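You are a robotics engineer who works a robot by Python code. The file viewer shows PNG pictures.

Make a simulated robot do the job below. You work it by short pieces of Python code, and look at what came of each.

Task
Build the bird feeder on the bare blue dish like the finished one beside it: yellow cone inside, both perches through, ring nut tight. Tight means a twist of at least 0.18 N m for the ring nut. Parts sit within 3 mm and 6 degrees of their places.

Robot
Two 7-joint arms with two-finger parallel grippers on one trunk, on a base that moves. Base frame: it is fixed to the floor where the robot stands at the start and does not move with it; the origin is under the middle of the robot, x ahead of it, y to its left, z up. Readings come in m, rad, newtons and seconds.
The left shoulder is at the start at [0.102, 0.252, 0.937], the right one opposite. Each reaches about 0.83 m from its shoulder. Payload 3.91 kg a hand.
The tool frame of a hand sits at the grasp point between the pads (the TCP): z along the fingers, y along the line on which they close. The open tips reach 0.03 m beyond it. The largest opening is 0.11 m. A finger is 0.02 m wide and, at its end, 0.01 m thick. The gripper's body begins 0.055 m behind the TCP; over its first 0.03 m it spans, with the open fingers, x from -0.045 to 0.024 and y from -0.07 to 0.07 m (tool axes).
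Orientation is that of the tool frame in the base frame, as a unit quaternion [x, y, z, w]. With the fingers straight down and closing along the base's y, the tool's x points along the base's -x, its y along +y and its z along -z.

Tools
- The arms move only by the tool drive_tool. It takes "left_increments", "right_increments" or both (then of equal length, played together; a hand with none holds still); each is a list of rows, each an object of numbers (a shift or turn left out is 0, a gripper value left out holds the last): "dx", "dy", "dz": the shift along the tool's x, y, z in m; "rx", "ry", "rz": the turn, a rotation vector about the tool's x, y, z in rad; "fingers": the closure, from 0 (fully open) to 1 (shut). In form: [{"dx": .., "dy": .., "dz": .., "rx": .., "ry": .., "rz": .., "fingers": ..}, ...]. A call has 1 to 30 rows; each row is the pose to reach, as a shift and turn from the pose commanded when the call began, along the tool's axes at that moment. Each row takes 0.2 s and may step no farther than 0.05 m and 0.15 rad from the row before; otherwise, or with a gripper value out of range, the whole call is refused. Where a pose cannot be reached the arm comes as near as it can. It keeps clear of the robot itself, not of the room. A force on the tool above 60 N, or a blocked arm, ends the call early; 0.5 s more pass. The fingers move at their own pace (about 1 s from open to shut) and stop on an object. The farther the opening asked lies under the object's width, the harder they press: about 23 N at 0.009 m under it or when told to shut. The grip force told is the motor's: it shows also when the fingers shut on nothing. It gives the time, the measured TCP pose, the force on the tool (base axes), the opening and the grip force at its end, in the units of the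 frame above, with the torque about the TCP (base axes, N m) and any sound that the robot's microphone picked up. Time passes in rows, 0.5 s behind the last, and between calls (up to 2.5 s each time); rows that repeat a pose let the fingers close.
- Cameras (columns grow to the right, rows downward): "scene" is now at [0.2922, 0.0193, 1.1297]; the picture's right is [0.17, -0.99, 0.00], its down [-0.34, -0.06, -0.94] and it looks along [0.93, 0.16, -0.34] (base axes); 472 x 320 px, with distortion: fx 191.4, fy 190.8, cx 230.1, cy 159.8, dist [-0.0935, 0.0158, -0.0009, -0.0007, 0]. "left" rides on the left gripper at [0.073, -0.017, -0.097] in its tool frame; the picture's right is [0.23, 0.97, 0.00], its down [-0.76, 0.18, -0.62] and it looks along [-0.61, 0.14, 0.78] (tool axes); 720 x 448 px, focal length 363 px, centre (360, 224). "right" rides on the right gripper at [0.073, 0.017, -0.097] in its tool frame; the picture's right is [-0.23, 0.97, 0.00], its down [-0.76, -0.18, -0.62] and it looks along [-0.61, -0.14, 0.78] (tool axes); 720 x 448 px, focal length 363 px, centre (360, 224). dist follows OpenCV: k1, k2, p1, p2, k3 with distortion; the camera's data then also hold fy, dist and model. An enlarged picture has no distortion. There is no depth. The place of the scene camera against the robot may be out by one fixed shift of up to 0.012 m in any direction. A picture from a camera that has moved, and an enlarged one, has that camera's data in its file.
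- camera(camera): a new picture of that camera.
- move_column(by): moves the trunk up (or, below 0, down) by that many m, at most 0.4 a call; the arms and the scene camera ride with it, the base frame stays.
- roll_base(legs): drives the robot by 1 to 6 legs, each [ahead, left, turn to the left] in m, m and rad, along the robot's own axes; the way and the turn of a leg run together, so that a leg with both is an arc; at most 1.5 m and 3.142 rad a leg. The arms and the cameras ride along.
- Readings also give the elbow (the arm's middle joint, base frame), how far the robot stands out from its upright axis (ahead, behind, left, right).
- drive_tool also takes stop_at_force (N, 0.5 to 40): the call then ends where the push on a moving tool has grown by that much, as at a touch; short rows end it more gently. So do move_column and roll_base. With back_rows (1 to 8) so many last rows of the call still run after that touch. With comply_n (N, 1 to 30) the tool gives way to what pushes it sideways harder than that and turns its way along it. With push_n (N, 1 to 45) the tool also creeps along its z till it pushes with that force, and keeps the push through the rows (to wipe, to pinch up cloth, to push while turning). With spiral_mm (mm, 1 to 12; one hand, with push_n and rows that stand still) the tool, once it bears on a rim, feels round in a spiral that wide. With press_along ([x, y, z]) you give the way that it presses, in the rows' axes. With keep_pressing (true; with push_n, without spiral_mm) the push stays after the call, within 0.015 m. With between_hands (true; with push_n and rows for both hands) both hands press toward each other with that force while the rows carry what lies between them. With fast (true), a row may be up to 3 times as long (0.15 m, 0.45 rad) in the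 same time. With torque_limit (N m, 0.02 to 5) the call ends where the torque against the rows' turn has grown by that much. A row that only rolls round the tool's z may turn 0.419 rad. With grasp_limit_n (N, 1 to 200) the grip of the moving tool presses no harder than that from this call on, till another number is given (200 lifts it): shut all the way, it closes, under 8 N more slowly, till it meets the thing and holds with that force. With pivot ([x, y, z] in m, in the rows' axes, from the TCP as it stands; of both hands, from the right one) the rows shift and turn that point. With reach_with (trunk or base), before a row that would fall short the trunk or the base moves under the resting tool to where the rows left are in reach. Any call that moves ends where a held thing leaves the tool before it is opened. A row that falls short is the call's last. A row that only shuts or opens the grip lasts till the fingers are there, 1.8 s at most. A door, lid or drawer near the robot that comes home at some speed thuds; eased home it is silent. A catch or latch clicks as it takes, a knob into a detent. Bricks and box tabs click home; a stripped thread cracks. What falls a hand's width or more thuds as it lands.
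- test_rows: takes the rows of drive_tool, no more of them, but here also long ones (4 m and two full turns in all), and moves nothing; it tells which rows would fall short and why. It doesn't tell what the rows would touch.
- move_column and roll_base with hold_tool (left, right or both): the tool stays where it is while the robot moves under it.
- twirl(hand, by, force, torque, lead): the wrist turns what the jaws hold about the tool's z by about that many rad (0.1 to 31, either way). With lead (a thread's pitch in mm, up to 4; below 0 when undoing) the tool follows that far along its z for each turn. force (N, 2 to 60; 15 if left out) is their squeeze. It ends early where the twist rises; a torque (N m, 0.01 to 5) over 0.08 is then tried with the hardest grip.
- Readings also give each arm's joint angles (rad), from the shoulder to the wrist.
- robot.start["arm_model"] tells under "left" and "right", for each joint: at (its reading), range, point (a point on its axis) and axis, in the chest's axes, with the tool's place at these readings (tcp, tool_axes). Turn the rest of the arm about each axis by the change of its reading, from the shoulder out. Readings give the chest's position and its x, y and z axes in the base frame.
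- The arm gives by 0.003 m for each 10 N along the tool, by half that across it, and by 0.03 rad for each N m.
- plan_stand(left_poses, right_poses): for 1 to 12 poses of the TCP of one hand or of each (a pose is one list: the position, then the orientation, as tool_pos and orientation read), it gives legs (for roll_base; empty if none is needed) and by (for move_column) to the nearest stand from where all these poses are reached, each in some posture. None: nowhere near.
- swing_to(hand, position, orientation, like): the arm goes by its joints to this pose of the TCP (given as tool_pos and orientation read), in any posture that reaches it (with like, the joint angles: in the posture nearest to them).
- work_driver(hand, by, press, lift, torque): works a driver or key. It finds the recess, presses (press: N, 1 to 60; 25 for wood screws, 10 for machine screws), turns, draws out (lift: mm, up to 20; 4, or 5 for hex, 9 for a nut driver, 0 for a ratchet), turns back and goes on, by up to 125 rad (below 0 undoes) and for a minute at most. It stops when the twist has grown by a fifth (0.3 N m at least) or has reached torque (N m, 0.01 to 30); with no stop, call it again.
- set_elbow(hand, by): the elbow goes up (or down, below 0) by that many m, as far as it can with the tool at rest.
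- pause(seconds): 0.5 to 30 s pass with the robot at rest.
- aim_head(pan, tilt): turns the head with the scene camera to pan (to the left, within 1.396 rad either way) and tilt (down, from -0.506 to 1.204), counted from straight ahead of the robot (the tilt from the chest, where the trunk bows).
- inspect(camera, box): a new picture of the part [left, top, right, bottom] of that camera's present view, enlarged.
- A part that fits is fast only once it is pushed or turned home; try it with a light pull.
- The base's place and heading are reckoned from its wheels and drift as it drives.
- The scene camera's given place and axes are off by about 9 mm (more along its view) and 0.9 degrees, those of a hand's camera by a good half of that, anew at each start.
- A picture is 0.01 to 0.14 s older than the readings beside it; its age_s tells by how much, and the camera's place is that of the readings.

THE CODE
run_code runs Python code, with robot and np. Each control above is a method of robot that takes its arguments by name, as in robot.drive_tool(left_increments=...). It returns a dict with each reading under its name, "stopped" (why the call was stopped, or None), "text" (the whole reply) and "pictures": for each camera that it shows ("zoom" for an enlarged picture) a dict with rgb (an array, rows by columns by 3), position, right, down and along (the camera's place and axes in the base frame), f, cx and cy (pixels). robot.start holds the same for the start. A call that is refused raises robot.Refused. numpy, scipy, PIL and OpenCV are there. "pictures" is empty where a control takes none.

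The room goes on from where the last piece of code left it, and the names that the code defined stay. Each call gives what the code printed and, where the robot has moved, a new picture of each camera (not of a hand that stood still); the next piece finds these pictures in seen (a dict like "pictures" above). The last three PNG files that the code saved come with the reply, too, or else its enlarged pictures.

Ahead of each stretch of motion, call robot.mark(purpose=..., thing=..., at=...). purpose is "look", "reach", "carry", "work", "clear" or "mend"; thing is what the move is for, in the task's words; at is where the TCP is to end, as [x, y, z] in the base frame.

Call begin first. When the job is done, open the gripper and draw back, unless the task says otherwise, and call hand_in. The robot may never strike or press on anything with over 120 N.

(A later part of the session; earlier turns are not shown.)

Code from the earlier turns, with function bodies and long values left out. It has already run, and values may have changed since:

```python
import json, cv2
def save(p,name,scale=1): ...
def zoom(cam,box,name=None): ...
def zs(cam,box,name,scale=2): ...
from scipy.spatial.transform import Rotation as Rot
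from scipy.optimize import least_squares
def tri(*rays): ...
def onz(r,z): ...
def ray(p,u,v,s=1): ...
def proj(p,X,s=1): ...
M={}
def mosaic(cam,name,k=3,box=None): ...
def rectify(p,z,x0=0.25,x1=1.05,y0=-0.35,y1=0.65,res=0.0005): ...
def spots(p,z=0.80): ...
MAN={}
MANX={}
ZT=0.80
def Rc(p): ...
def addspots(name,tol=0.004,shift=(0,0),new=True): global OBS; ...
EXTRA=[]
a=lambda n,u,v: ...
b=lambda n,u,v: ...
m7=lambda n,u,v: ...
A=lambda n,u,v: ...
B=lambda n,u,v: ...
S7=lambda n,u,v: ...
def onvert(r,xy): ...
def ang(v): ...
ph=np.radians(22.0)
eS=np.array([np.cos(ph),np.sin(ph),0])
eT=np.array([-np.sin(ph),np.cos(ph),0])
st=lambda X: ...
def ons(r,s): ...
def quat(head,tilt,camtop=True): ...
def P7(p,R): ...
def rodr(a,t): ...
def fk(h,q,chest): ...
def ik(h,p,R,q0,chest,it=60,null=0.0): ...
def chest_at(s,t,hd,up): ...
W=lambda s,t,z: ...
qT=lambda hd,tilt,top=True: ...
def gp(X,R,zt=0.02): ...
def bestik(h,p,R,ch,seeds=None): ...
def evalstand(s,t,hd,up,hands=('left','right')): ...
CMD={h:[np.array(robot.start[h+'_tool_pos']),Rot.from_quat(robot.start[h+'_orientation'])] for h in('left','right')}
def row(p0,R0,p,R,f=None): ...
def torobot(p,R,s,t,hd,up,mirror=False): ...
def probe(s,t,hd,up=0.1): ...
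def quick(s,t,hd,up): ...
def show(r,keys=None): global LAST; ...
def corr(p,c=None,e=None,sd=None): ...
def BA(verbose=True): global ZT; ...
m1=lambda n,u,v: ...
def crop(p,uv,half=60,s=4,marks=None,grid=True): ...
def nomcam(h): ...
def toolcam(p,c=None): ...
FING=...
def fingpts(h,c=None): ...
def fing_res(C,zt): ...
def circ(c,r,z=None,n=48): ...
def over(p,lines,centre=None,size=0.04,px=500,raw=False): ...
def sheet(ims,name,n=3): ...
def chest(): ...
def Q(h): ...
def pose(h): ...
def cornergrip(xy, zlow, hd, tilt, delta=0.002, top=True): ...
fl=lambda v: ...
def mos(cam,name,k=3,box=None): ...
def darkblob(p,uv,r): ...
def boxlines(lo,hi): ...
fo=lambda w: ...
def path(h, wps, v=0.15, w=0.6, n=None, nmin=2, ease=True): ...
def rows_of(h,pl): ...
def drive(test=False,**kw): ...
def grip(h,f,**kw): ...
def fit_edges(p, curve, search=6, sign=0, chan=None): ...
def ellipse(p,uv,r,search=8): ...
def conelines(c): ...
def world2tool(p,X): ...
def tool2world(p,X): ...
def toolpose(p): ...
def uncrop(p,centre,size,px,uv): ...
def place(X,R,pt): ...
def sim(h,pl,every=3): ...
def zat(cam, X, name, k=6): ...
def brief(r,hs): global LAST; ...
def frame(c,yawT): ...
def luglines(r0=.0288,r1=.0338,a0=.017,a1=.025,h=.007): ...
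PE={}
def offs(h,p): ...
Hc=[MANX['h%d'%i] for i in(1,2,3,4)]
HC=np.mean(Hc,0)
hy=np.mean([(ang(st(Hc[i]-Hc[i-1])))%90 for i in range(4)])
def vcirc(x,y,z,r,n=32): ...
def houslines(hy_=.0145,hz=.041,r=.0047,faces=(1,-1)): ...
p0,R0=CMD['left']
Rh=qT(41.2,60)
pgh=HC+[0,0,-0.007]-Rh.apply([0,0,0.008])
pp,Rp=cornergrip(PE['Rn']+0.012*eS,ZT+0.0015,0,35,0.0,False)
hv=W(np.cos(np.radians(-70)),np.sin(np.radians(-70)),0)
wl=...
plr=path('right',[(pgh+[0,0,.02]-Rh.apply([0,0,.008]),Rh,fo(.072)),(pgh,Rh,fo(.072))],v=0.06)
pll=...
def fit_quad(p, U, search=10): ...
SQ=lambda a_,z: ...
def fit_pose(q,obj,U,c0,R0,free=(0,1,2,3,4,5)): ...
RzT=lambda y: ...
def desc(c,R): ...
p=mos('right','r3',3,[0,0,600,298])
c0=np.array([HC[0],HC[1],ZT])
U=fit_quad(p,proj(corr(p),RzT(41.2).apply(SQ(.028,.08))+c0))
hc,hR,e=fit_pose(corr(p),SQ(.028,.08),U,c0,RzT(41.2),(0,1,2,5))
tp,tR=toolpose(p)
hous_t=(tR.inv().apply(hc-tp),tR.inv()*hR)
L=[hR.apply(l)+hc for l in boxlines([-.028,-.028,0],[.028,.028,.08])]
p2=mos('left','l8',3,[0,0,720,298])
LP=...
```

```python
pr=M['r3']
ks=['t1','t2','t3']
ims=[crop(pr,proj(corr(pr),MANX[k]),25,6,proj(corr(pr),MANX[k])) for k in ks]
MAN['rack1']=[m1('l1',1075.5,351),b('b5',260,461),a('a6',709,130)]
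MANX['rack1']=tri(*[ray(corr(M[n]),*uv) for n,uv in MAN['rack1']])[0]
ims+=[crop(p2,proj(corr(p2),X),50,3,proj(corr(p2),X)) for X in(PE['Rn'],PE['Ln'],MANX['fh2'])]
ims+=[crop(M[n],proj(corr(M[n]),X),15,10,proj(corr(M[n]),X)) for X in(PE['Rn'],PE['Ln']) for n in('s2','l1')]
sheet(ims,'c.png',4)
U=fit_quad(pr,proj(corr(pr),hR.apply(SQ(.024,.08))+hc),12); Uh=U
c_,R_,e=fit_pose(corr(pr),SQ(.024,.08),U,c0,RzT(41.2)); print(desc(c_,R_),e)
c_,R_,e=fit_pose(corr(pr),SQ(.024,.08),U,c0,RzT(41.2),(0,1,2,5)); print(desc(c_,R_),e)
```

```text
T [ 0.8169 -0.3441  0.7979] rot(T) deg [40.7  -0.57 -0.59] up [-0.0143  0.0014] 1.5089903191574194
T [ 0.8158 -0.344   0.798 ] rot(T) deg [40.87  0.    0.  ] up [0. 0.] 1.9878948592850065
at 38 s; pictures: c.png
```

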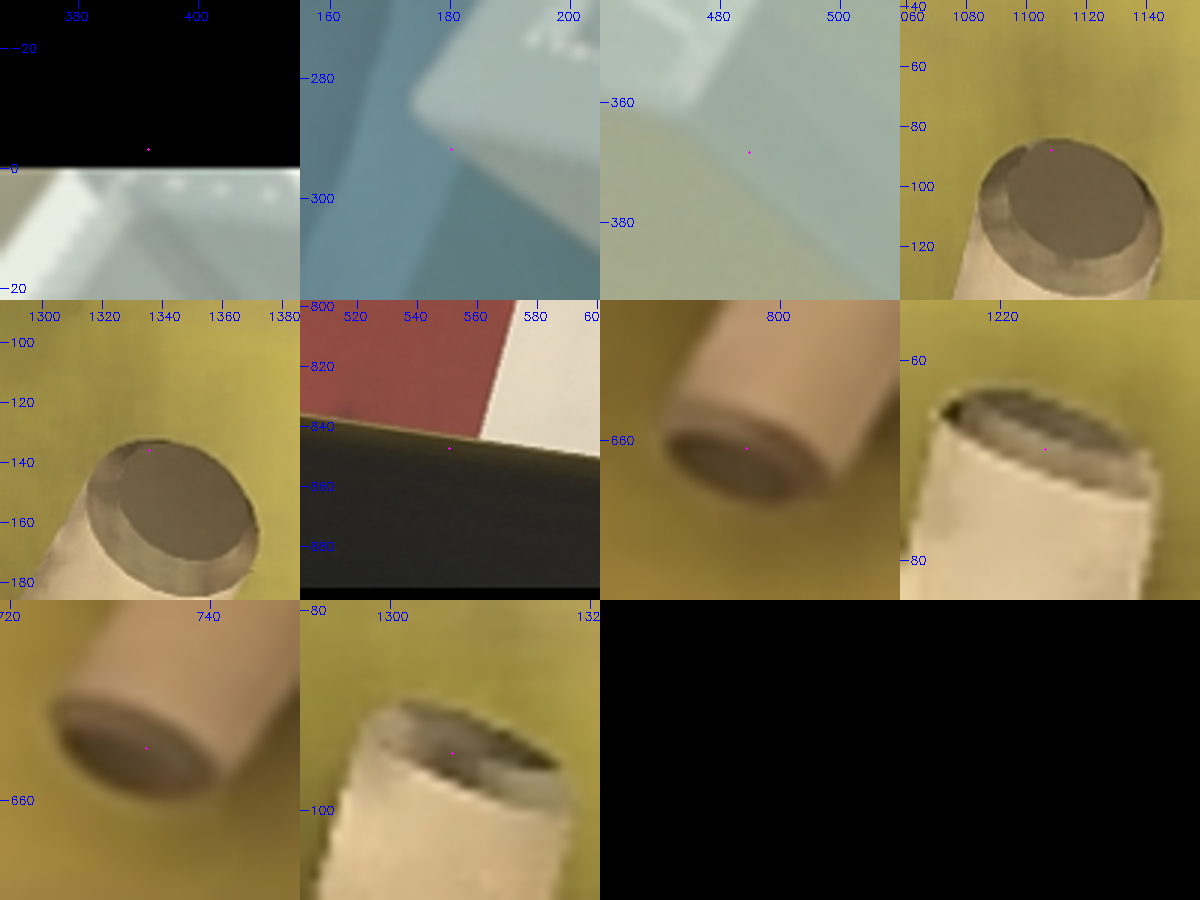

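```python
def fromcrop(n,X,half,s,uv):
    c=np.round(proj(corr(M[n]),X)-half); return (n,c+(np.array(uv)%(2*half*s))/s)
new={'t2':[fromcrop('r3',MANX['t2'],25,6,(409,109))],'t3':[fromcrop('r3',MANX['t3'],25,6,(683,121))],
 'pRn':[fromcrop('l8',PE['Rn'],50,3,(1076,199)),fromcrop('s2',PE['Rn'],15,10,(737,469)),fromcrop('l1',PE['Rn'],15,10,(1046,424))],
 'pLn':[fromcrop('l8',PE['Ln'],50,3,(187,501)),fromcrop('s2',PE['Ln'],15,10,(128,761)),fromcrop('l1',PE['Ln'],15,10,(477,737))]}
for k,v in new.items(): MAN.setdefault(k,[]).extend(v)
def fing_res(C,zt):
    qs={h:toolcam(M[h[0]+'0'],C[h]) for h in FING}
    def f(t): return np.concatenate([((proj(qs[h],[[sx*(0.0098+t[0]*.0005),sy*(0.056+t[1]*.0005),0.03+t[2]*.001] for (sx,sy),uv in FING[h]])-np.array([uv for _,uv in FING[h]]))/2.0).ravel() for h in FING]+[t])
    r0=f(np.zeros(3)); J=np.stack([f(e)-r0 for e in np.eye(3)],1); t=-np.linalg.lstsq(J,r0,rcond=None)[0]; fing_res.t=t
    return r0+J@t
EXTRA[:]=[fing_res]
import types
def swapconst(fn,mp):
    def rec(co): return co.replace(co_consts=tuple(rec(c) if isinstance(c,types.CodeType) else (mp.get(c,c) if isinstance(c,float) else c) for c in co.co_consts))
    fn.__code__=rec(fn.__code__)
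swapconst(BA,{0.0004:0.0007,0.001:0.0015})
BA(); print(fing_res.t); 
for k in('pRn','pLn','rodtop'): print(k,st(MANX[k]))
rt=MANX['rodtop'].copy(); ZF=ZT+0.012
hc,hR,e=fit_pose(corr(pr),SQ(.024,.08),Uh,c0,RzT(41.2),(0,1,2,5)); print(desc(hc,hR),e)
tp,tR=toolpose(pr); hous_t=(tR.inv().apply(hc-tp),tR.inv()*hR); print(hous_t[0],hous_t[1].as_matrix()); offs('right',pr); offs('left',p2)
def objpose(c,R,o_t):
    Rt=R*o_t[1].inv(); return np.array(c)-Rt.apply(o_t[0]),Rt
wr=[(CMD['right'][0]+[0,0,.04],CMD['right'][1],None,0.1),objpose(W(.77,-.345,.99),RzT(55),hous_t),objpose(W(.70,-.305,1.055),RzT(78),hous_t),(*objpose(rt+[0,0,.014],RzT(91.2),hous_t),None,0.1),(*objpose(rt+[0,0,-.02],RzT(91.2),hous_t),None,0.08),(*objpose([rt[0],rt[1],ZF+.034],RzT(91.2),hous_t),None,0.13)]
plr=path('right',wr,v=0.17); sim('right',plr); drive(test=True,right=plr)
```

```text
a2 7 rms 0.77 max 1.6 E [ 0.   0.5 -1.2  0.1 -0.1  0.2]
l0 24 rms 0.14 max 0.3 E [-0.1  0.4  0.4 -0.4  0.7 -0.2]
l1 30 rms 0.31 max 2.3 E [ 0.8  0.5 -0.5  0.5  0.5 -0.5]
l2 13 rms 0.17 max 0.3 E [-0.3 -0.4 -0.9  0.3 -0.3  0. ]
l3 9 rms 0.2 max 0.7 E [ 0.1  0.1 -0.3 -0.3 -0.4  0.1]
l4 8 rms 0.43 max 1.0 E [-0.  -0.2  0.6  0.3  0.4 -0.7]
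l7 5 rms 0.26 max 0.5 E [ 0.5 -0.9  0.4  0.1 -0.8 -0.2]
l8 4 rms 0.39 max 0.6 E [-0.7 -0.8 -0.2 -0.1 -0.8  1.1]
r0 13 rms 0.27 max 0.7 E [ 0.4  0.8  0.1 -0.9  0.3  0.4]
r1 35 rms 0.75 max 3.9 E [ 0.3 -0.4 -0.6 -0.5  0.6 -0. ]
r2 19 rms 0.41 max 1.3 E [-1.2 -0.1  0.4  0.4 -1.   1.7]
s0 33 rms 0.31 max 1.3 E [ 0.   0.5 -1.2  0.1 -0.1  0.2]
s1 39 rms 0.59 max 3.0 E [-0.1 -0.6  1.3  0.   0.2 -0.3]
scene [-1.2 -3.2  5.2  5.5  3.4 -4.8] sd [0.6 0.6 0.8 1.1 1.3 1.2]
left [ 6.4  0.3  1.8 -6.  -6.9  3.6] sd [0.2 0.3 0.6 0.7 0.7 0.8]
right [ 5.7 -0.6 -7.2 -3.8 -4.1  0.6] sd [0.2 0.3 0.7 1.  0.9 1. ]
ZT 0.7995 sd 0.0006 LM sd 0.0004 stands {0: array([-0.0027,  0.0048,  0.0051])}
[0.3208 0.0305 0.6723]
pRn [0.4916 0.134  0.8086]
pLn [0.4899 0.1644 0.8085]
rodtop [ 0.6412 -0.2492  1.0368]
T [ 0.8156 -0.345   0.7992] rot(T) deg [40.92  0.    0.  ] up [0. 0.] 1.975104138369261
[-0.062  -0.0003  0.0432] [[ 0.4962  0.0016  0.8682]
 [-0.001  -1.      0.0024]
 [ 0.8682 -0.0021 -0.4962]]
right true-cmd mm [-0.3  1.3 -0.6] mrad [ 1.1 -4.9 -5.9]
left true-cmd mm [-0.1  0.2  0.8] mrad [-3.2  4.7  3.3]
  0 [ 0.811 -0.351  0.879] wrist [ 0.69 -0.46  0.97] elbow [ 0.42 -0.6   1.06] 0.0001 0.83
  3 [ 0.808 -0.351  0.942] wrist [ 0.69 -0.47  1.04] elbow [ 0.42 -0.61  1.09] 0.0 0.85
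  6 [ 0.776 -0.351  1.046] wrist [ 0.68 -0.48  1.14] elbow [ 0.41 -0.63  1.13] 0.0 0.78
  9 [ 0.721 -0.328  1.12 ] wrist [ 0.67 -0.48  1.21] elbow [ 0.41 -0.63  1.15] 0.0 0.73
  12 [ 0.664 -0.28   1.129] wrist [ 0.65 -0.44  1.22] elbow [ 0.41 -0.63  1.15] 0.0 0.74
  15 [ 0.641 -0.256  1.118] wrist [ 0.64 -0.42  1.21] elbow [ 0.42 -0.62  1.14] 0.0001 0.77
  18 [ 0.641 -0.256  1.057] wrist [ 0.64 -0.42  1.15] elbow [ 0.42 -0.62  1.11] 0.0 0.87
  21 [ 0.641 -0.256  0.982] wrist [ 0.64 -0.42  1.08] elbow [ 0.41 -0.62  1.07] 0.0 1.01
  24 [ 0.641 -0.256  0.921] wrist [ 0.64 -0.42  1.02] elbow [ 0.41 -0.62  1.04] 0.0001 1.1
25 rows: every row is in reach
at 38 s; pictures: scene
```

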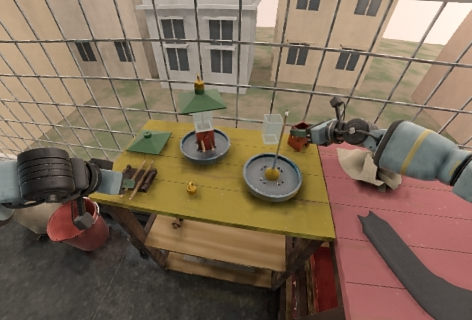

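```python
wr=[(CMD['right'][0]+[0,0,.04],CMD['right'][1],None,0.1),objpose(W(.77,-.345,.99),RzT(55),hous_t),objpose(W(.70,-.305,1.06),RzT(78),hous_t),(*objpose(rt+[0,0,.017],RzT(91.4),hous_t),None,0.1),(*objpose(rt+[0,0,-.02],RzT(91.4),hous_t),None,0.08),(*objpose([rt[0],rt[1],ZF+.04],RzT(91.4),hous_t),None,0.13),(*objpose([rt[0],rt[1],ZF+.015],RzT(91.4),hous_t),None,0.06)]
plr=path('right',wr,v=0.17)
robot.mark(purpose='carry',thing='red housing',at=fl(plr[-1][0]-[0,0,.015]))
r=drive(right=plr)
p=mos('right','r4',3,[0,0,720,320]); addspots('r4',shift=None,tol=0.003); save(p,'r4.png',0.7)
s=zat('scene',[rt[0],rt[1],ZT+0.04],'s5'); save(s,'s5.png',2)
```

```text
t 43.5 stopped: None [] {}
  right T [ 0.6424 -0.255   0.9017] err mm [ 0.9  0.9 -0. ] rot mrad [-0.  1. -2.] F [ 0.7  0.3 -1.4] M [-0.    0.02  0.02] open 0.0557 grip 22.9 q [1.817, 0.693, -1.456, 1.377, -0.805, 0.86, -1.22]
r4 spots 5 matched 5 shift [ 0.  -0.7]
at 43 s; pictures: scene, right, r4.png, s5.png
```

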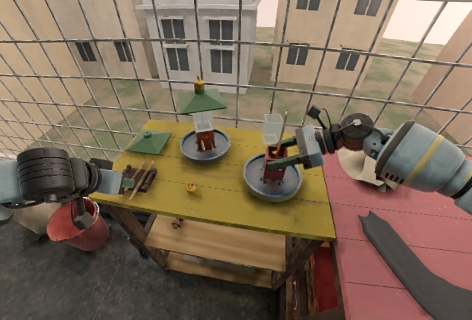

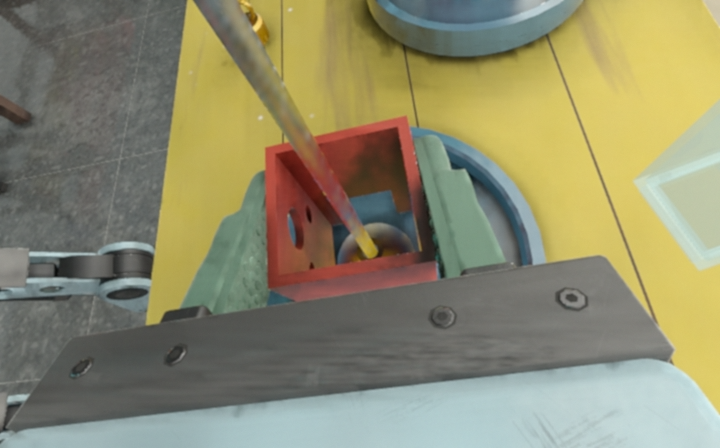

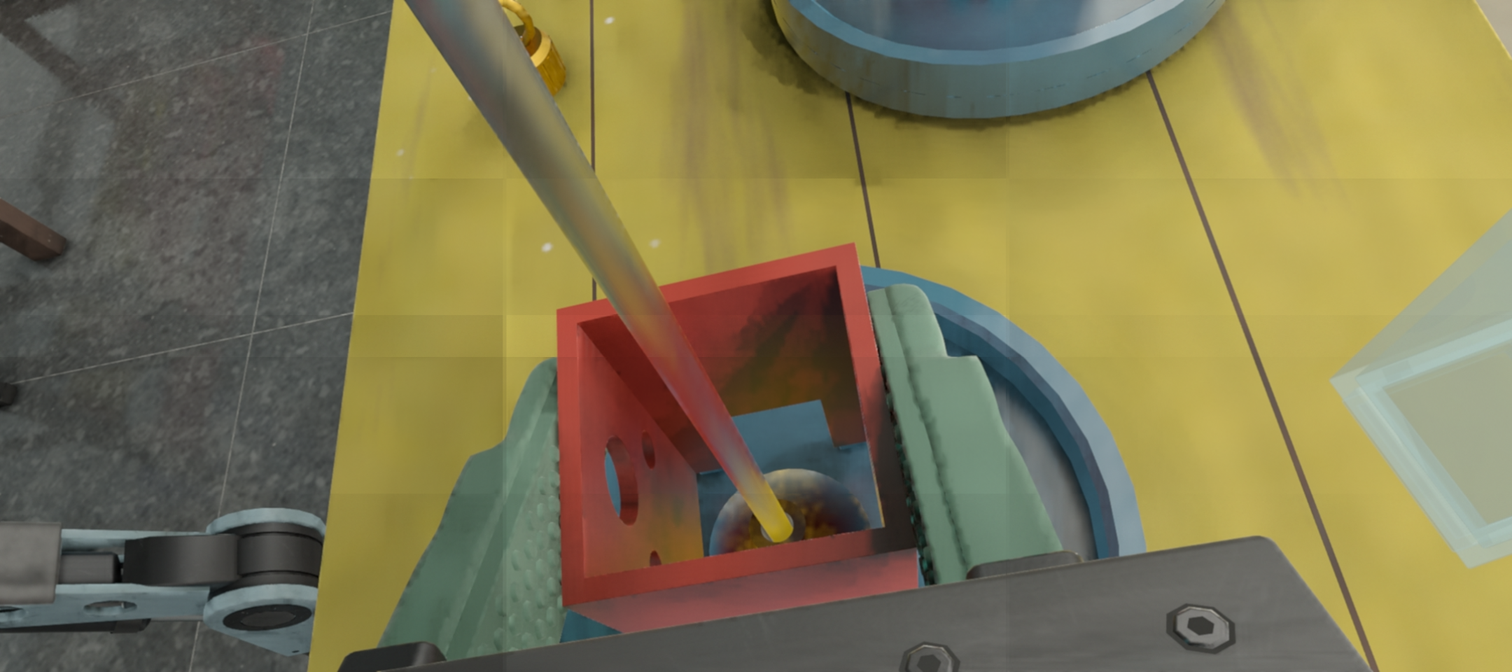

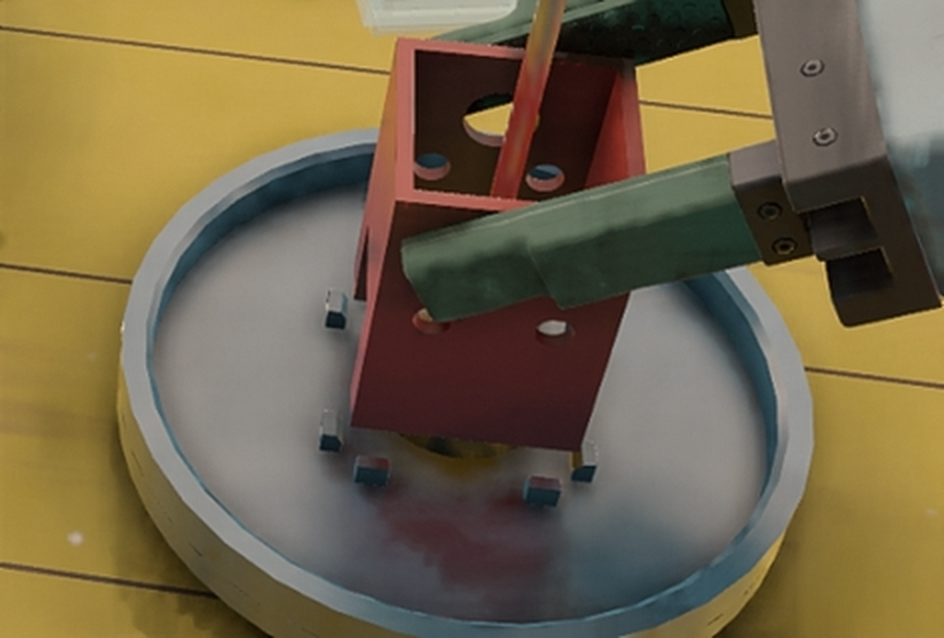

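```python
BA(False); rt=MANX['rodtop'].copy(); ZF=ZT+0.012
def objnow(p,o_t):
    tp,tR=toolpose(p); return tp+tR.apply(o_t[0]),tR*o_t[1]
hc,hR=objnow(p,hous_t); print(desc(hc,hR),st(hc-[rt[0],rt[1],ZF])*1000); offs('right',p)
def rodlines(p,z0,z1,c=None,r=0.003):
    if c is None: c=rt
    d=c[:2]-corr(p)['position'][:2]; n=np.array([-d[1],d[0],0])/np.linalg.norm(d)
    return [np.array([[c[0],c[1],z0],[c[0],c[1],z1]])+sg*r*n for sg in(1,-1)]
L=[hR.apply(l)+hc for l in boxlines([-.028,-.028,0],[.028,.028,.08])]+frame([rt[0],rt[1],ZF],1.2)(luglines())
sheet([over(s,L+rodlines(s,ZF+.03,1.0),hc+[0,0,.03],0.07,800),over(p,L+rodlines(p,ZF+.03,.97),hc+[0,0,.09],0.05,800)],'o1.png',2)
```

```text
scene [-1.2 -3.2  5.4  5.5  3.3 -4.9] sd [0.6 0.6 0.8 1.1 1.3 1.2]
left [ 6.4  0.3  2.  -6.1 -6.8  3.5] sd [0.2 0.3 0.6 0.7 0.7 0.8]
right [ 5.7 -0.6 -7.  -3.7 -4.   0.6] sd [0.2 0.3 0.6 0.9 0.8 0.9]
ZT 0.7994 sd 0.0005 LM sd 0.0004 stands {0: array([-0.0027,  0.0048,  0.0051])}
T [ 0.6425 -0.2493  0.8271] rot(T) deg [91.31  0.06  0.06] up [0.001  0.0011] [ 1.1661 -0.1053 15.6526]
right true-cmd mm [ 1.4 -0.   0.6] mrad [-1.1  1.  -1.6]
at 43 s; pictures: o1.png
```

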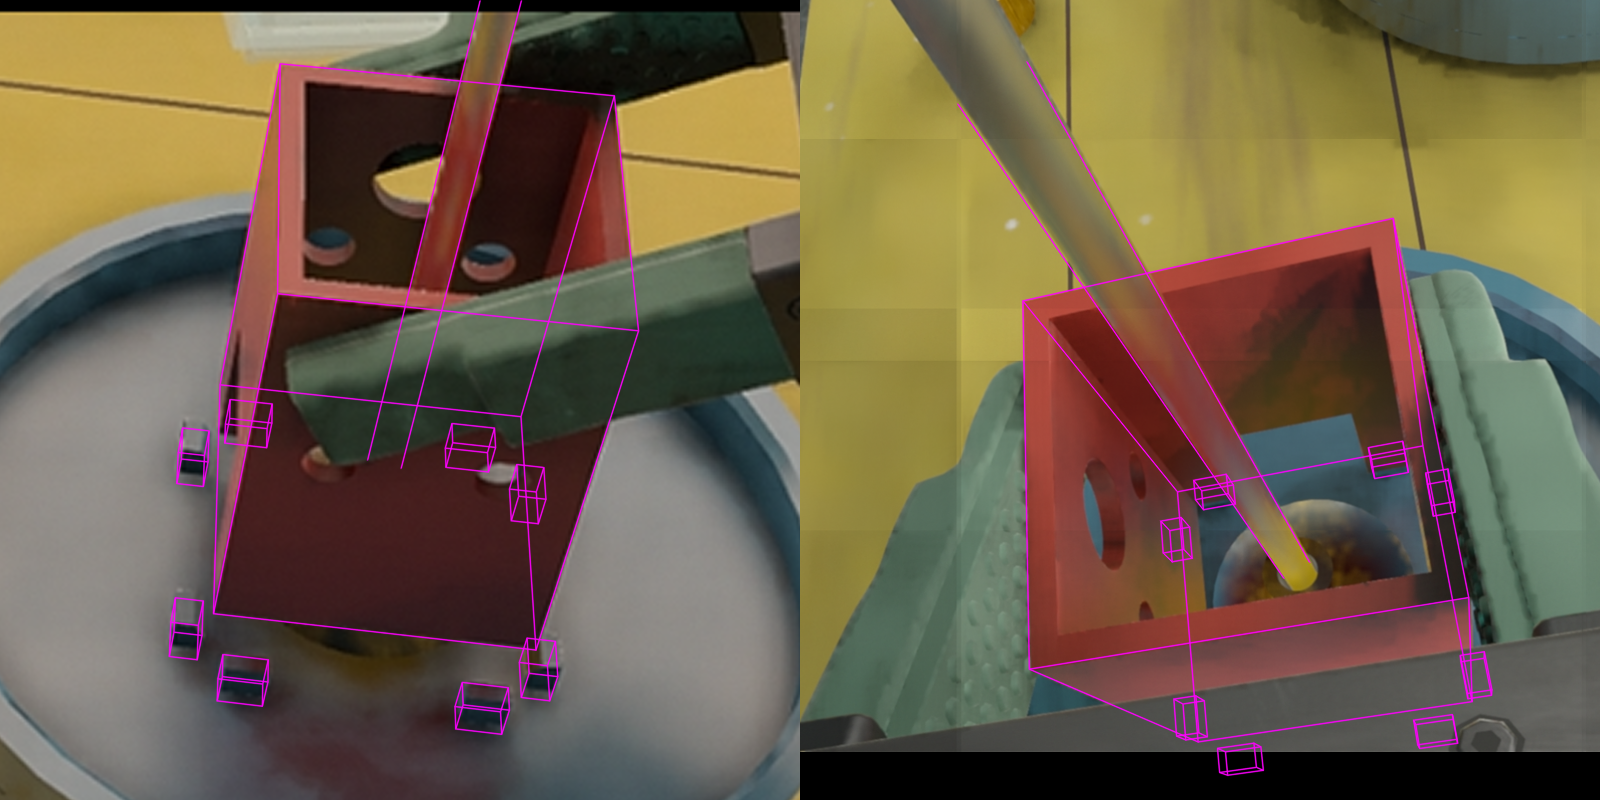

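```python
p0,R0=CMD['right']; p0=p0+W(-.001,0,0); Rh_cmd=R0
r=drive(right=path('right',[(p0-[0,0,.004],R0),(p0-[0,0,.0163],R0)],v=0.018,ease=False),stop_at_force=6)
print(st(pose('right')[0]-p0)*1000)
if pose('right')[0][2]<p0[2]-0.0135:
    pp,Rp=cornergrip(MANX['pRn']+0.009*eS,ZT+0.0015,-0.1,35,0.0,False)
    robot.mark(purpose='reach',thing='first perch',at=fl(pp))
    r=drive(left=path('left',[(pp+[0,0,.02],Rp,None,0.09),(pp,Rp,None,0.05)]))
    if not r['stopped'] and np.linalg.norm(r['left_wrist_force'])<4: grip('left',1.0,grasp_limit_n=200)
```

```text
t 45.3 stopped: stopped in row 5 (right hand): the force on the tool changed by as much as was asked; the commanded pose now lies on the row's line, as far along as the tool got ["stopped in row 5 (right hand): the force on the tool changed by as much as was asked; the commanded pose now lies on the row's line, as far along as the tool got"] {'stopped in row 5 (right hand)': "the force on the tool changed by as much as was asked; the commanded pose now lies on the row's line, as far along as the tool got"}
  right T [ 0.6411 -0.2562  0.889 ] err mm [0. 0. 0.] rot mrad [0. 0. 0.] F [-0.1  1.   0. ] M [0.01 0.04 0.02] open 0.0557 grip 22.7 q [1.789, 0.688, -1.45, 1.367, -0.808, 0.853, -1.244]
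[  0.5925  -0.2424 -12.7213]
at 45 s; pictures: scene, right
```

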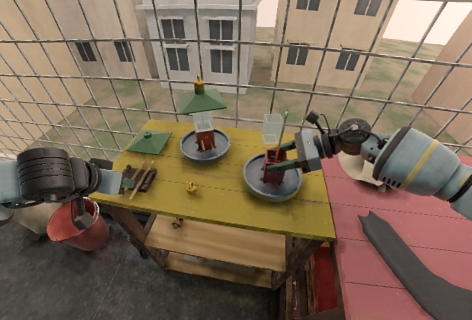

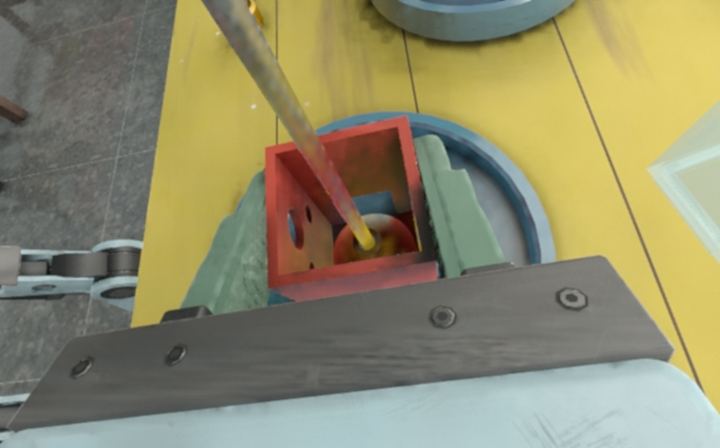

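```python
p=mos('right','r5',3,[0,0,720,320]); addspots('r5',shift=None,tol=0.003); BA(False); rt=MANX['rodtop'].copy(); ZF=ZT+0.012
s=zat('scene',[rt[0],rt[1],ZT+0.04],'s6')
hc,hR=objnow(p,hous_t); print(desc(hc,hR),st(hc-[rt[0],rt[1],ZF])*1000); offs('right',p)
print(fit_quad(p,Uh,6)-Uh)
L=[hR.apply(l)+hc for l in boxlines([-.028,-.028,0],[.028,.028,.08])]+frame([rt[0],rt[1],ZF],1.2)(luglines(h=.009))
sheet([over(s,[],hc+[0,0,.0],0.05,800),over(s,L,hc+[0,0,.0],0.05,800)],'o1.png',2)
print('finished housing top',MANX['fh1'][2]-ZT,MANX['fh2'][2]-ZT,'this one',hc[2]+.08-ZT)
```

```text
r5 spots 3 matched 3 shift [-0.4  0.9]
scene [-1.1 -3.1  5.4  5.5  3.3 -4.8] sd [0.6 0.6 0.8 1.1 1.3 1.1]
left [ 6.4  0.3  2.  -6.  -6.8  3.5] sd [0.2 0.3 0.5 0.7 0.7 0.8]
right [ 5.7 -0.6 -6.9 -3.5 -4.   0.6] sd [0.2 0.3 0.6 0.9 0.8 0.9]
ZT 0.7993 sd 0.0005 LM sd 0.0004 stands {0: array([-0.0027,  0.0048,  0.0051])}
T [ 0.6416 -0.2502  0.8142] rot(T) deg [91.23  0.08 -0.05] up [-0.001   0.0013] [ 0.2806 -0.985   2.8915]
right true-cmd mm [ 0.7 -0.7  0.5] mrad [-0.6 -1.3  0.5]
[[ 1.4713 -0.327 ]
 [-2.1216  1.8143]
 [-0.3092 -0.307 ]
 [-0.2431  0.054 ]]
finished housing top 0.09389295013429855 0.09377685949934067 this one 0.09489150101719035
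at 45 s; pictures: o1.png
```

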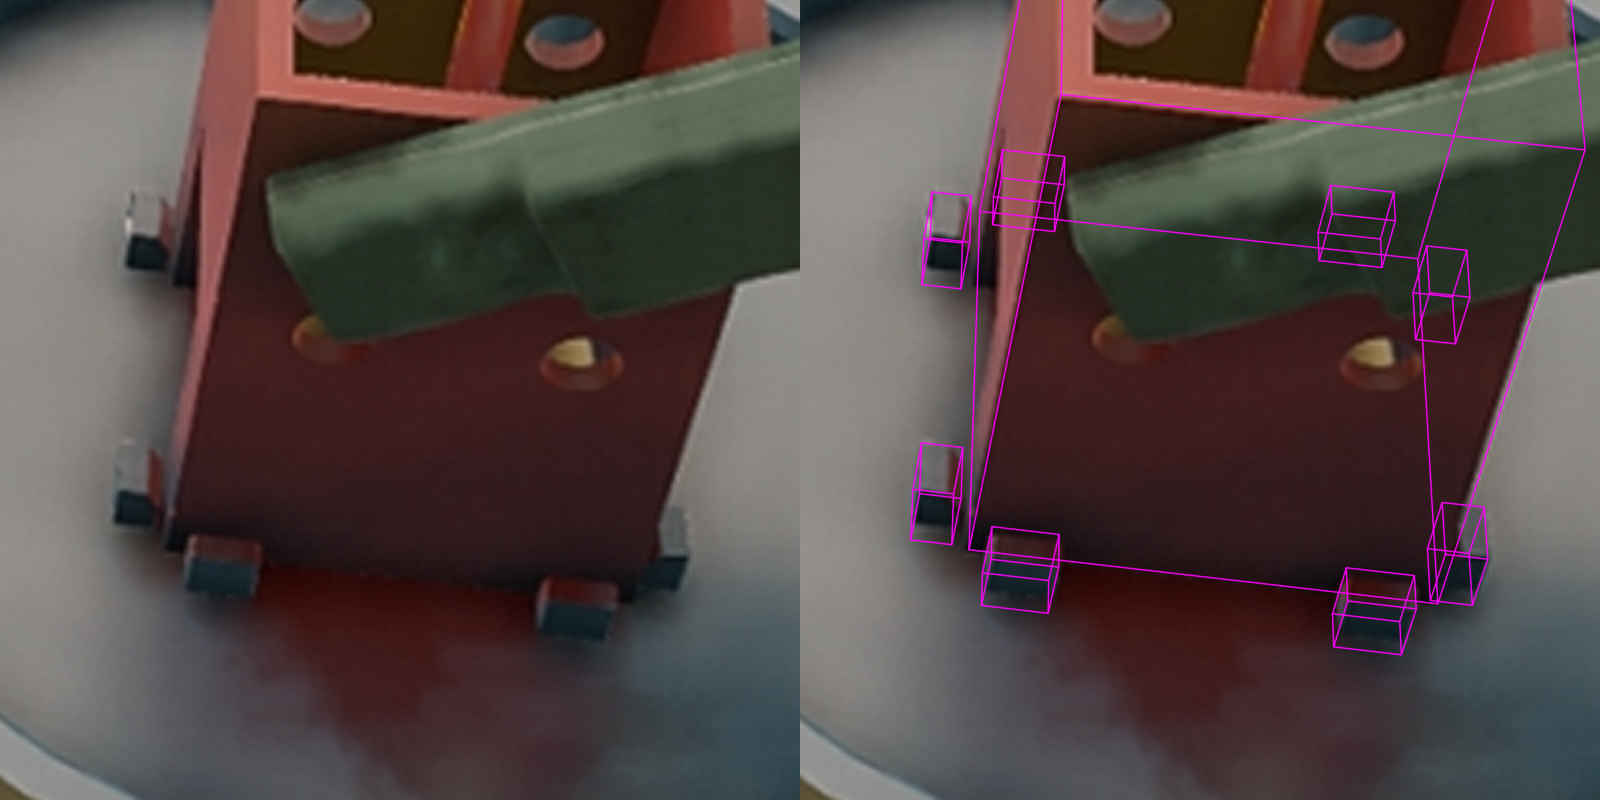

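```python
ZF=ZT+0.014
tp,tR=toolpose(M['r5']); CMD['right']=[tp,tR]
pp,Rp=cornergrip(MANX['pRn']+0.009*eS,ZT+0.0013,-0.1,35,0.0,False)
robot.mark(purpose='reach',thing='first perch',at=fl(pp))
r=drive(left=path('left',[(pp+[0,0,.02],Rp,None,0.09),(pp,Rp,None,0.05)]),right=[(tp+W(-.0002,.0007,-.0003),tR,None)])
if not r['stopped'] and np.linalg.norm(r['left_wrist_force'])<4: grip('left',1.0,grasp_limit_n=200)
p=mos('left','l9',3,[120,0,600,298]); save(p,'l9.png')
```

```text
t 46.8 stopped: None [] {}
  left T [0.4922 0.1328 0.8318] err mm [ 0.5 -1.1  0.9] rot mrad [-6.  1.  4.] F [-0.3  0.6  0.7] M [ 0.01 -0.03  0.01] open 0.0188 grip 0.1 q [1.819, 1.187, -1.653, 2.187, -2.403, 1.035, -2.009]
  right T [ 0.6418 -0.2559  0.8883] err mm [ 0.1  0.3 -0.9] rot mrad [3. 1. 2.] F [ 0.9 -0.6  3.4] M [ 0.02  0.02 -0.03] open 0.0557 grip 23.3 q [1.789, 0.686, -1.45, 1.365, -0.808, 0.853, -1.243]
t 47.6 stopped: None [] {'left_mean force': [0.25, -0.03, 0.12], 'right_mean force': [0.77, -0.1, 3.05]}
  left T [0.4921 0.1327 0.8318] err mm [ 0.4 -1.2  0.9] rot mrad [-6.  1.  4.] F [-0.3  0.  -0.5] M [-0.   -0.01  0.01] open 0.0069 grip 22.7 q [1.819, 1.187, -1.653, 2.187, -2.403, 1.037, -2.007]
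at 48 s; pictures: scene, left, l9.png
```

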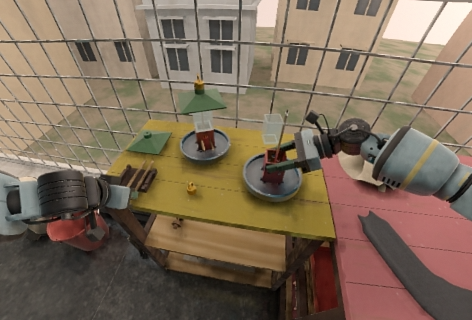

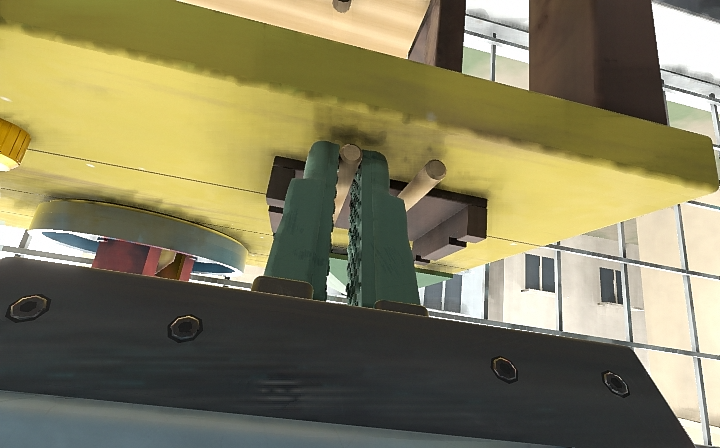

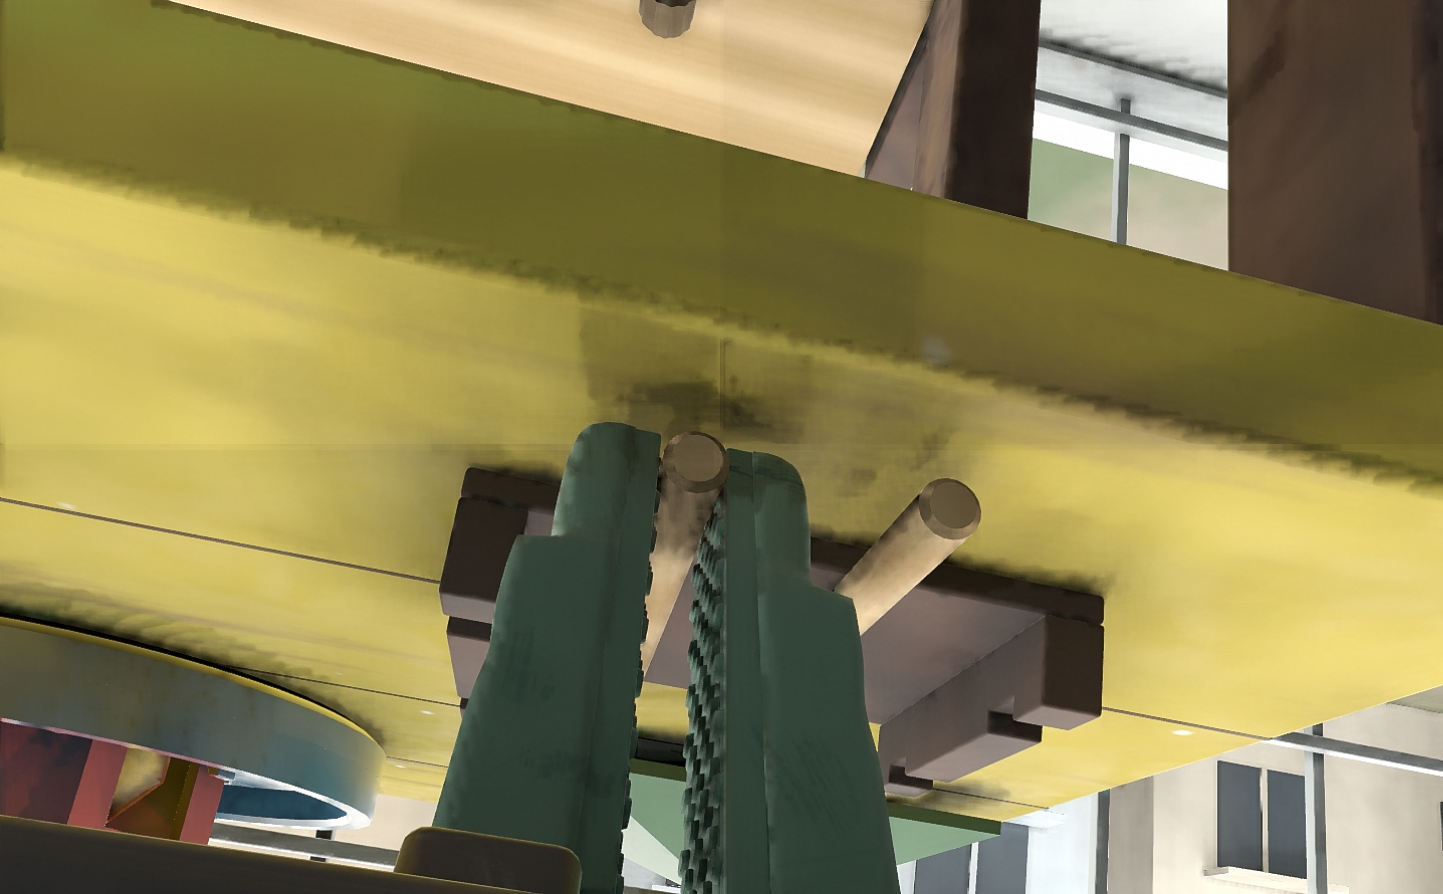

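```python
MAN['pLn'].append(m1('l9',954,504.5)); addspots('l9',shift=None,tol=0.004,new=False); BA(False); rt=MANX['rodtop'].copy(); ZF=ZT+.014
print(st(MANX['pRn']),st(MANX['pLn']))
Xn=W(*ons(ray(corr(p),699,459),st(MANX['pRn'])[0])); print(st(Xn),world2tool(p,Xn)); offs('left',p)
s=zat('scene',Xn+0.1*eS,'s7')
def perchlines(p,n,d,Ln=0.15,r=0.004):
    d=d/np.linalg.norm(d); y=np.cross([0,0,1],d); y/=np.linalg.norm(y); z=np.cross(d,y); Rm=np.stack([d,y,z],1)
    L=[vcirc(x,0,0,rr)@Rm.T+n for x,rr in((0,r-.001),(.001,r),(Ln-.001,r),(Ln,r-.001))]
    v=np.cross(d,n-corr(p)['position']); v/=np.linalg.norm(v)
    return L+[np.array([n,n+Ln*d])+sg*r*v for sg in(1,-1)]
dd=lambda y,pit=0:W(np.cos(np.radians(y)),np.sin(np.radians(y)),np.tan(np.radians(pit)))
f1,f2=MANX['fh1'],MANX['fh2']; fd=(f2-f1)*[1,1,0]; fd/=np.linalg.norm(fd); fy=np.cross([0,0,1],fd); fc=(f1+f2)/2-0.028*fy; fc[2]=ZF+.042
FL=lambda p:perchlines(p,fc-.075*fd+.0145*fy,fd)+perchlines(p,fc-.075*fd-.0145*fy,fd)
sheet([over(s,perchlines(s,Xn,dd(0))+perchlines(s,MANX['pLn'],dd(-.8)),Xn+.13*eS+.015*eT,0.035,600),over(M['b5'],perchlines(M['b5'],MANX['pRn'],dd(0))+perchlines(M['b5'],MANX['pLn'],dd(-.8)),Xn+.13*eS+.015*eT,0.035,600),over(M['b1'],FL(M['b1']),fc,0.085,600),over(M['l1'],FL(M['l1']),fc,0.085,600)],'o1.png',2)
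```

```text
l9 spots 1 matched 1 shift [-2.4 -0.4]
scene [-1.1 -3.1  5.4  5.5  3.3 -4.9] sd [0.6 0.6 0.8 1.1 1.3 1.1]
left [ 6.4  0.2  2.  -6.  -6.8  3.5] sd [0.2 0.3 0.5 0.7 0.7 0.8]
right [ 5.7 -0.6 -6.9 -3.5 -4.   0.6] sd [0.2 0.3 0.6 0.9 0.8 0.9]
ZT 0.7994 sd 0.0004 LM sd 0.0004 stands {0: array([-0.0027,  0.0048,  0.0051])}
[0.4917 0.1339 0.8084] [0.49   0.1643 0.8083]
[0.4917 0.1334 0.8085] [0.0133 0.     0.0198]
left true-cmd mm [-0.3 -0.4  1.3] mrad [-3.5  4.6  4. ]
at 48 s; pictures: o1.png
```

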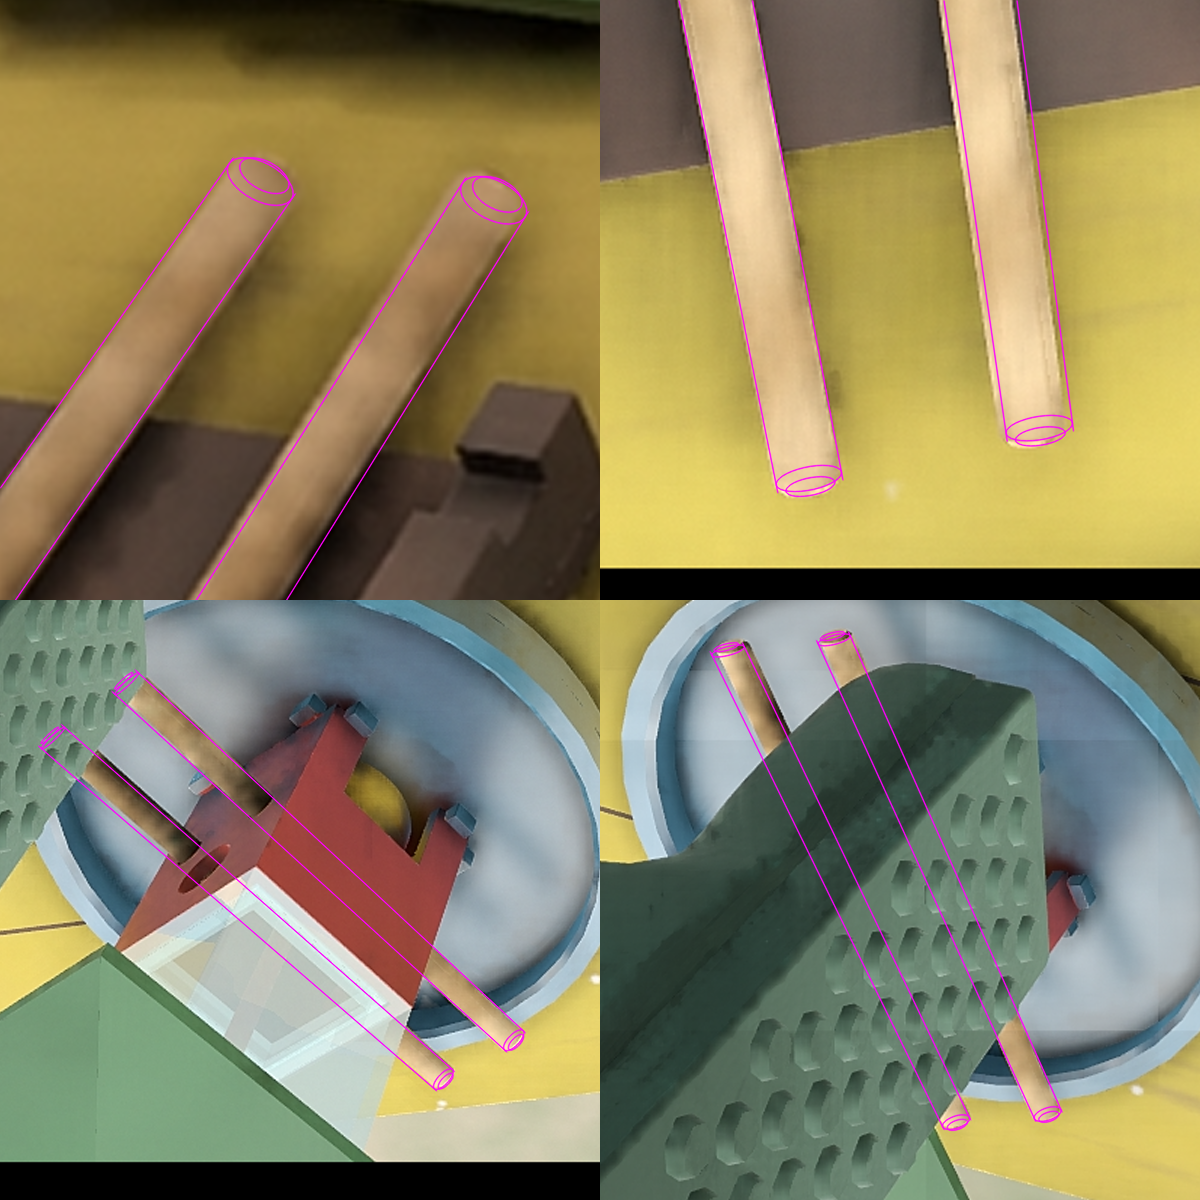

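```python
tp,tR=toolpose(p); per_t=(tR.inv().apply(Xn-tp),tR.inv()*RzT(0.15)); print(per_t[1].apply([1,0,0]))
uv_end=np.array([699,459.])
HY=1.25; HCN=np.array([rt[0],rt[1],ZF])
def perch_at(side,x,dz=0,dy=0):  # x: tip position along the housing's axis, from its centre
    return objpose(HCN+RzT(HY).apply([x-.15,side*.0145+dy,.042+dz]),RzT(HY),per_t)
p0,R0=CMD['left']; pe_,Re_=perch_at(-1,-.068)
wl=[(p0+[0,0,.03],R0,None,0.08),(W(.46,.03,.905),R0),(W(.425,-.17,.90),Re_),(pe_,Re_,None,0.11)]
pll=path('left',wl,v=0.16); sim('left',pll)
t=drive(test=True,left=pll+[(*perch_at(-1,x),None) for x in(-.03,0,.03,.06,.075)])
if 'every row' in t:
    robot.mark(purpose='carry',thing='first perch',at=fl(perch_at(-1,.075)[0]))
    r=drive(left=pll)
```

```text
[-0.8218  0.0004  0.5698]
  0 [0.492 0.134 0.835] wrist [0.38 0.13 0.99] elbow [0.18 0.35 1.06] 0.0 0.33
  3 [0.487 0.121 0.877] wrist [0.38 0.12 1.03] elbow [0.18 0.35 1.07] 0.0 0.26
  6 [0.458 0.022 0.905] wrist [0.35 0.02 1.06] elbow [0.25 0.32 1.07] 0.0 0.1
  9 [ 0.438 -0.074  0.904] wrist [ 0.33 -0.07  1.06] elbow [0.34 0.23 1.06] 0.0 0.12
  12 [ 0.425 -0.163  0.9  ] wrist [ 0.32 -0.17  1.06] elbow [0.38 0.14 1.04] 0.0 0.21
  15 [ 0.424 -0.232  0.89 ] wrist [ 0.32 -0.23  1.05] elbow [0.39 0.06 1.04] 0.0 0.18
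  18 [ 0.423 -0.268  0.879] wrist [ 0.32 -0.27  1.04] elbow [0.39 0.03 1.03] 0.0 0.2
24 rows: every row is in reach
t 49.5 stopped: stopped in row 6 (left hand): the held thing left the tool; the commanded pose is now the measured one ['stopped in row 6 (left hand): the held thing left the tool; the commanded pose is now the measured one'] {'stopped in row 6 (left hand)': 'the held thing left the tool; the commanded pose is now the measured one'}
  left T [0.4765 0.0849 0.8943] err mm [0. 0. 0.] rot mrad [0. 0. 0.] F [-0.2  0.9 -0.4] M [-0.01 -0.01  0.02] open 0.0 grip 18.1 q [1.943, 1.117, -1.604, 2.332, -2.297, 1.25, -1.915]
at 50 s; pictures: scene, left
```

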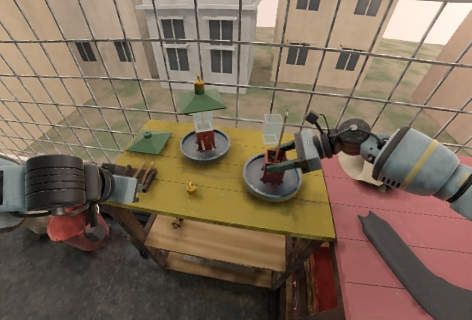

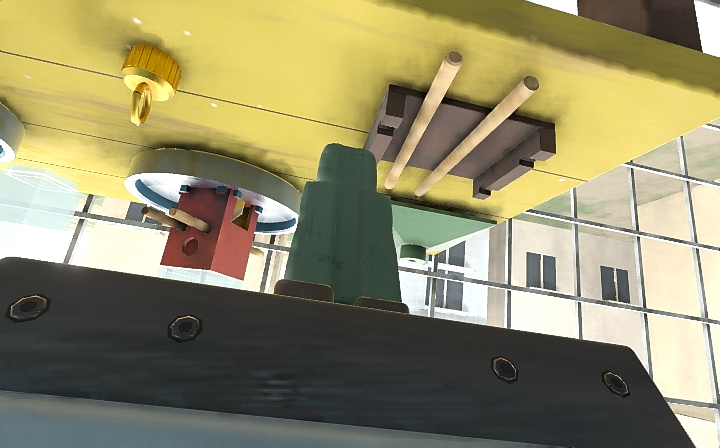

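```python
print(r['text'])
p=mos('left','l10',3,[0,0,720,298]); addspots('l10',shift=None,tol=0.004,new=False)
s=zat('scene',Xn+0.08*eS,'s8')
PL=lambda q:perchlines(q,Xn,dd(0.15))+perchlines(q,MANX['pLn'],dd(-1))
sheet([over(p,PL(p),Xn+.03*eS+.015*eT,0.06,800),over(s,PL(s),Xn+.09*eS+.015*eT,0.08,800)],'o1.png',2)
```

```text
time_s: 49.5
left_tool_pos: [0.41, 0.2572, 0.8943]
left_orientation: [-0.184, 0.936, 0.055, 0.295]
left_wrist_force: [-0.5, 0.8, -0.4]
left_wrist_torque: [-0.01, -0.01, 0.02]
left_opening: 0.0
left_grip_force: 18.1
left_joint angles: [1.943, 1.117, -1.604, 2.332, -2.297, 1.25, -1.915]
left_elbow: [0.0613, 0.3963, 1.0764]
right_tool_pos: [0.6907, 0.0031, 0.8883]
right_orientation: [0.476, 0.723, 0.277, -0.419]
right_wrist_force: [0.6, 0.3, 1.4]
right_wrist_torque: [0.04, 0.02, -0.02]
right_opening: 0.0557
right_grip_force: 23.5
right_joint angles: [1.787, 0.686, -1.45, 1.365, -0.808, 0.852, -1.244]
right_elbow: [0.6094, -0.4187, 1.0247]
left joints allow a turn about the tool's z of: [1.222, -5.934]
trunk travel left (down, up): [-0.367, 0.147]
robot x, y, heading: [0.104, -0.19, 0.494]
stands out: [0.659, 0.302, 0.601, 0.511]
chest position: [0.1517, -0.1664, 1.113]
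chest axes: [[0.7645, 0.4151, -0.4932], [-0.4771, 0.8788, 0.0], [0.4334, 0.2353, 0.8699]]
head pan, tilt: [0.051, 0.798]
stopped in row 6 (left hand): the held thing left the tool; the commanded pose is now the measured one
l10 spots 6 matched 6 shift [ 0.4 -0.4]
at 50 s; pictures: o1.png
```

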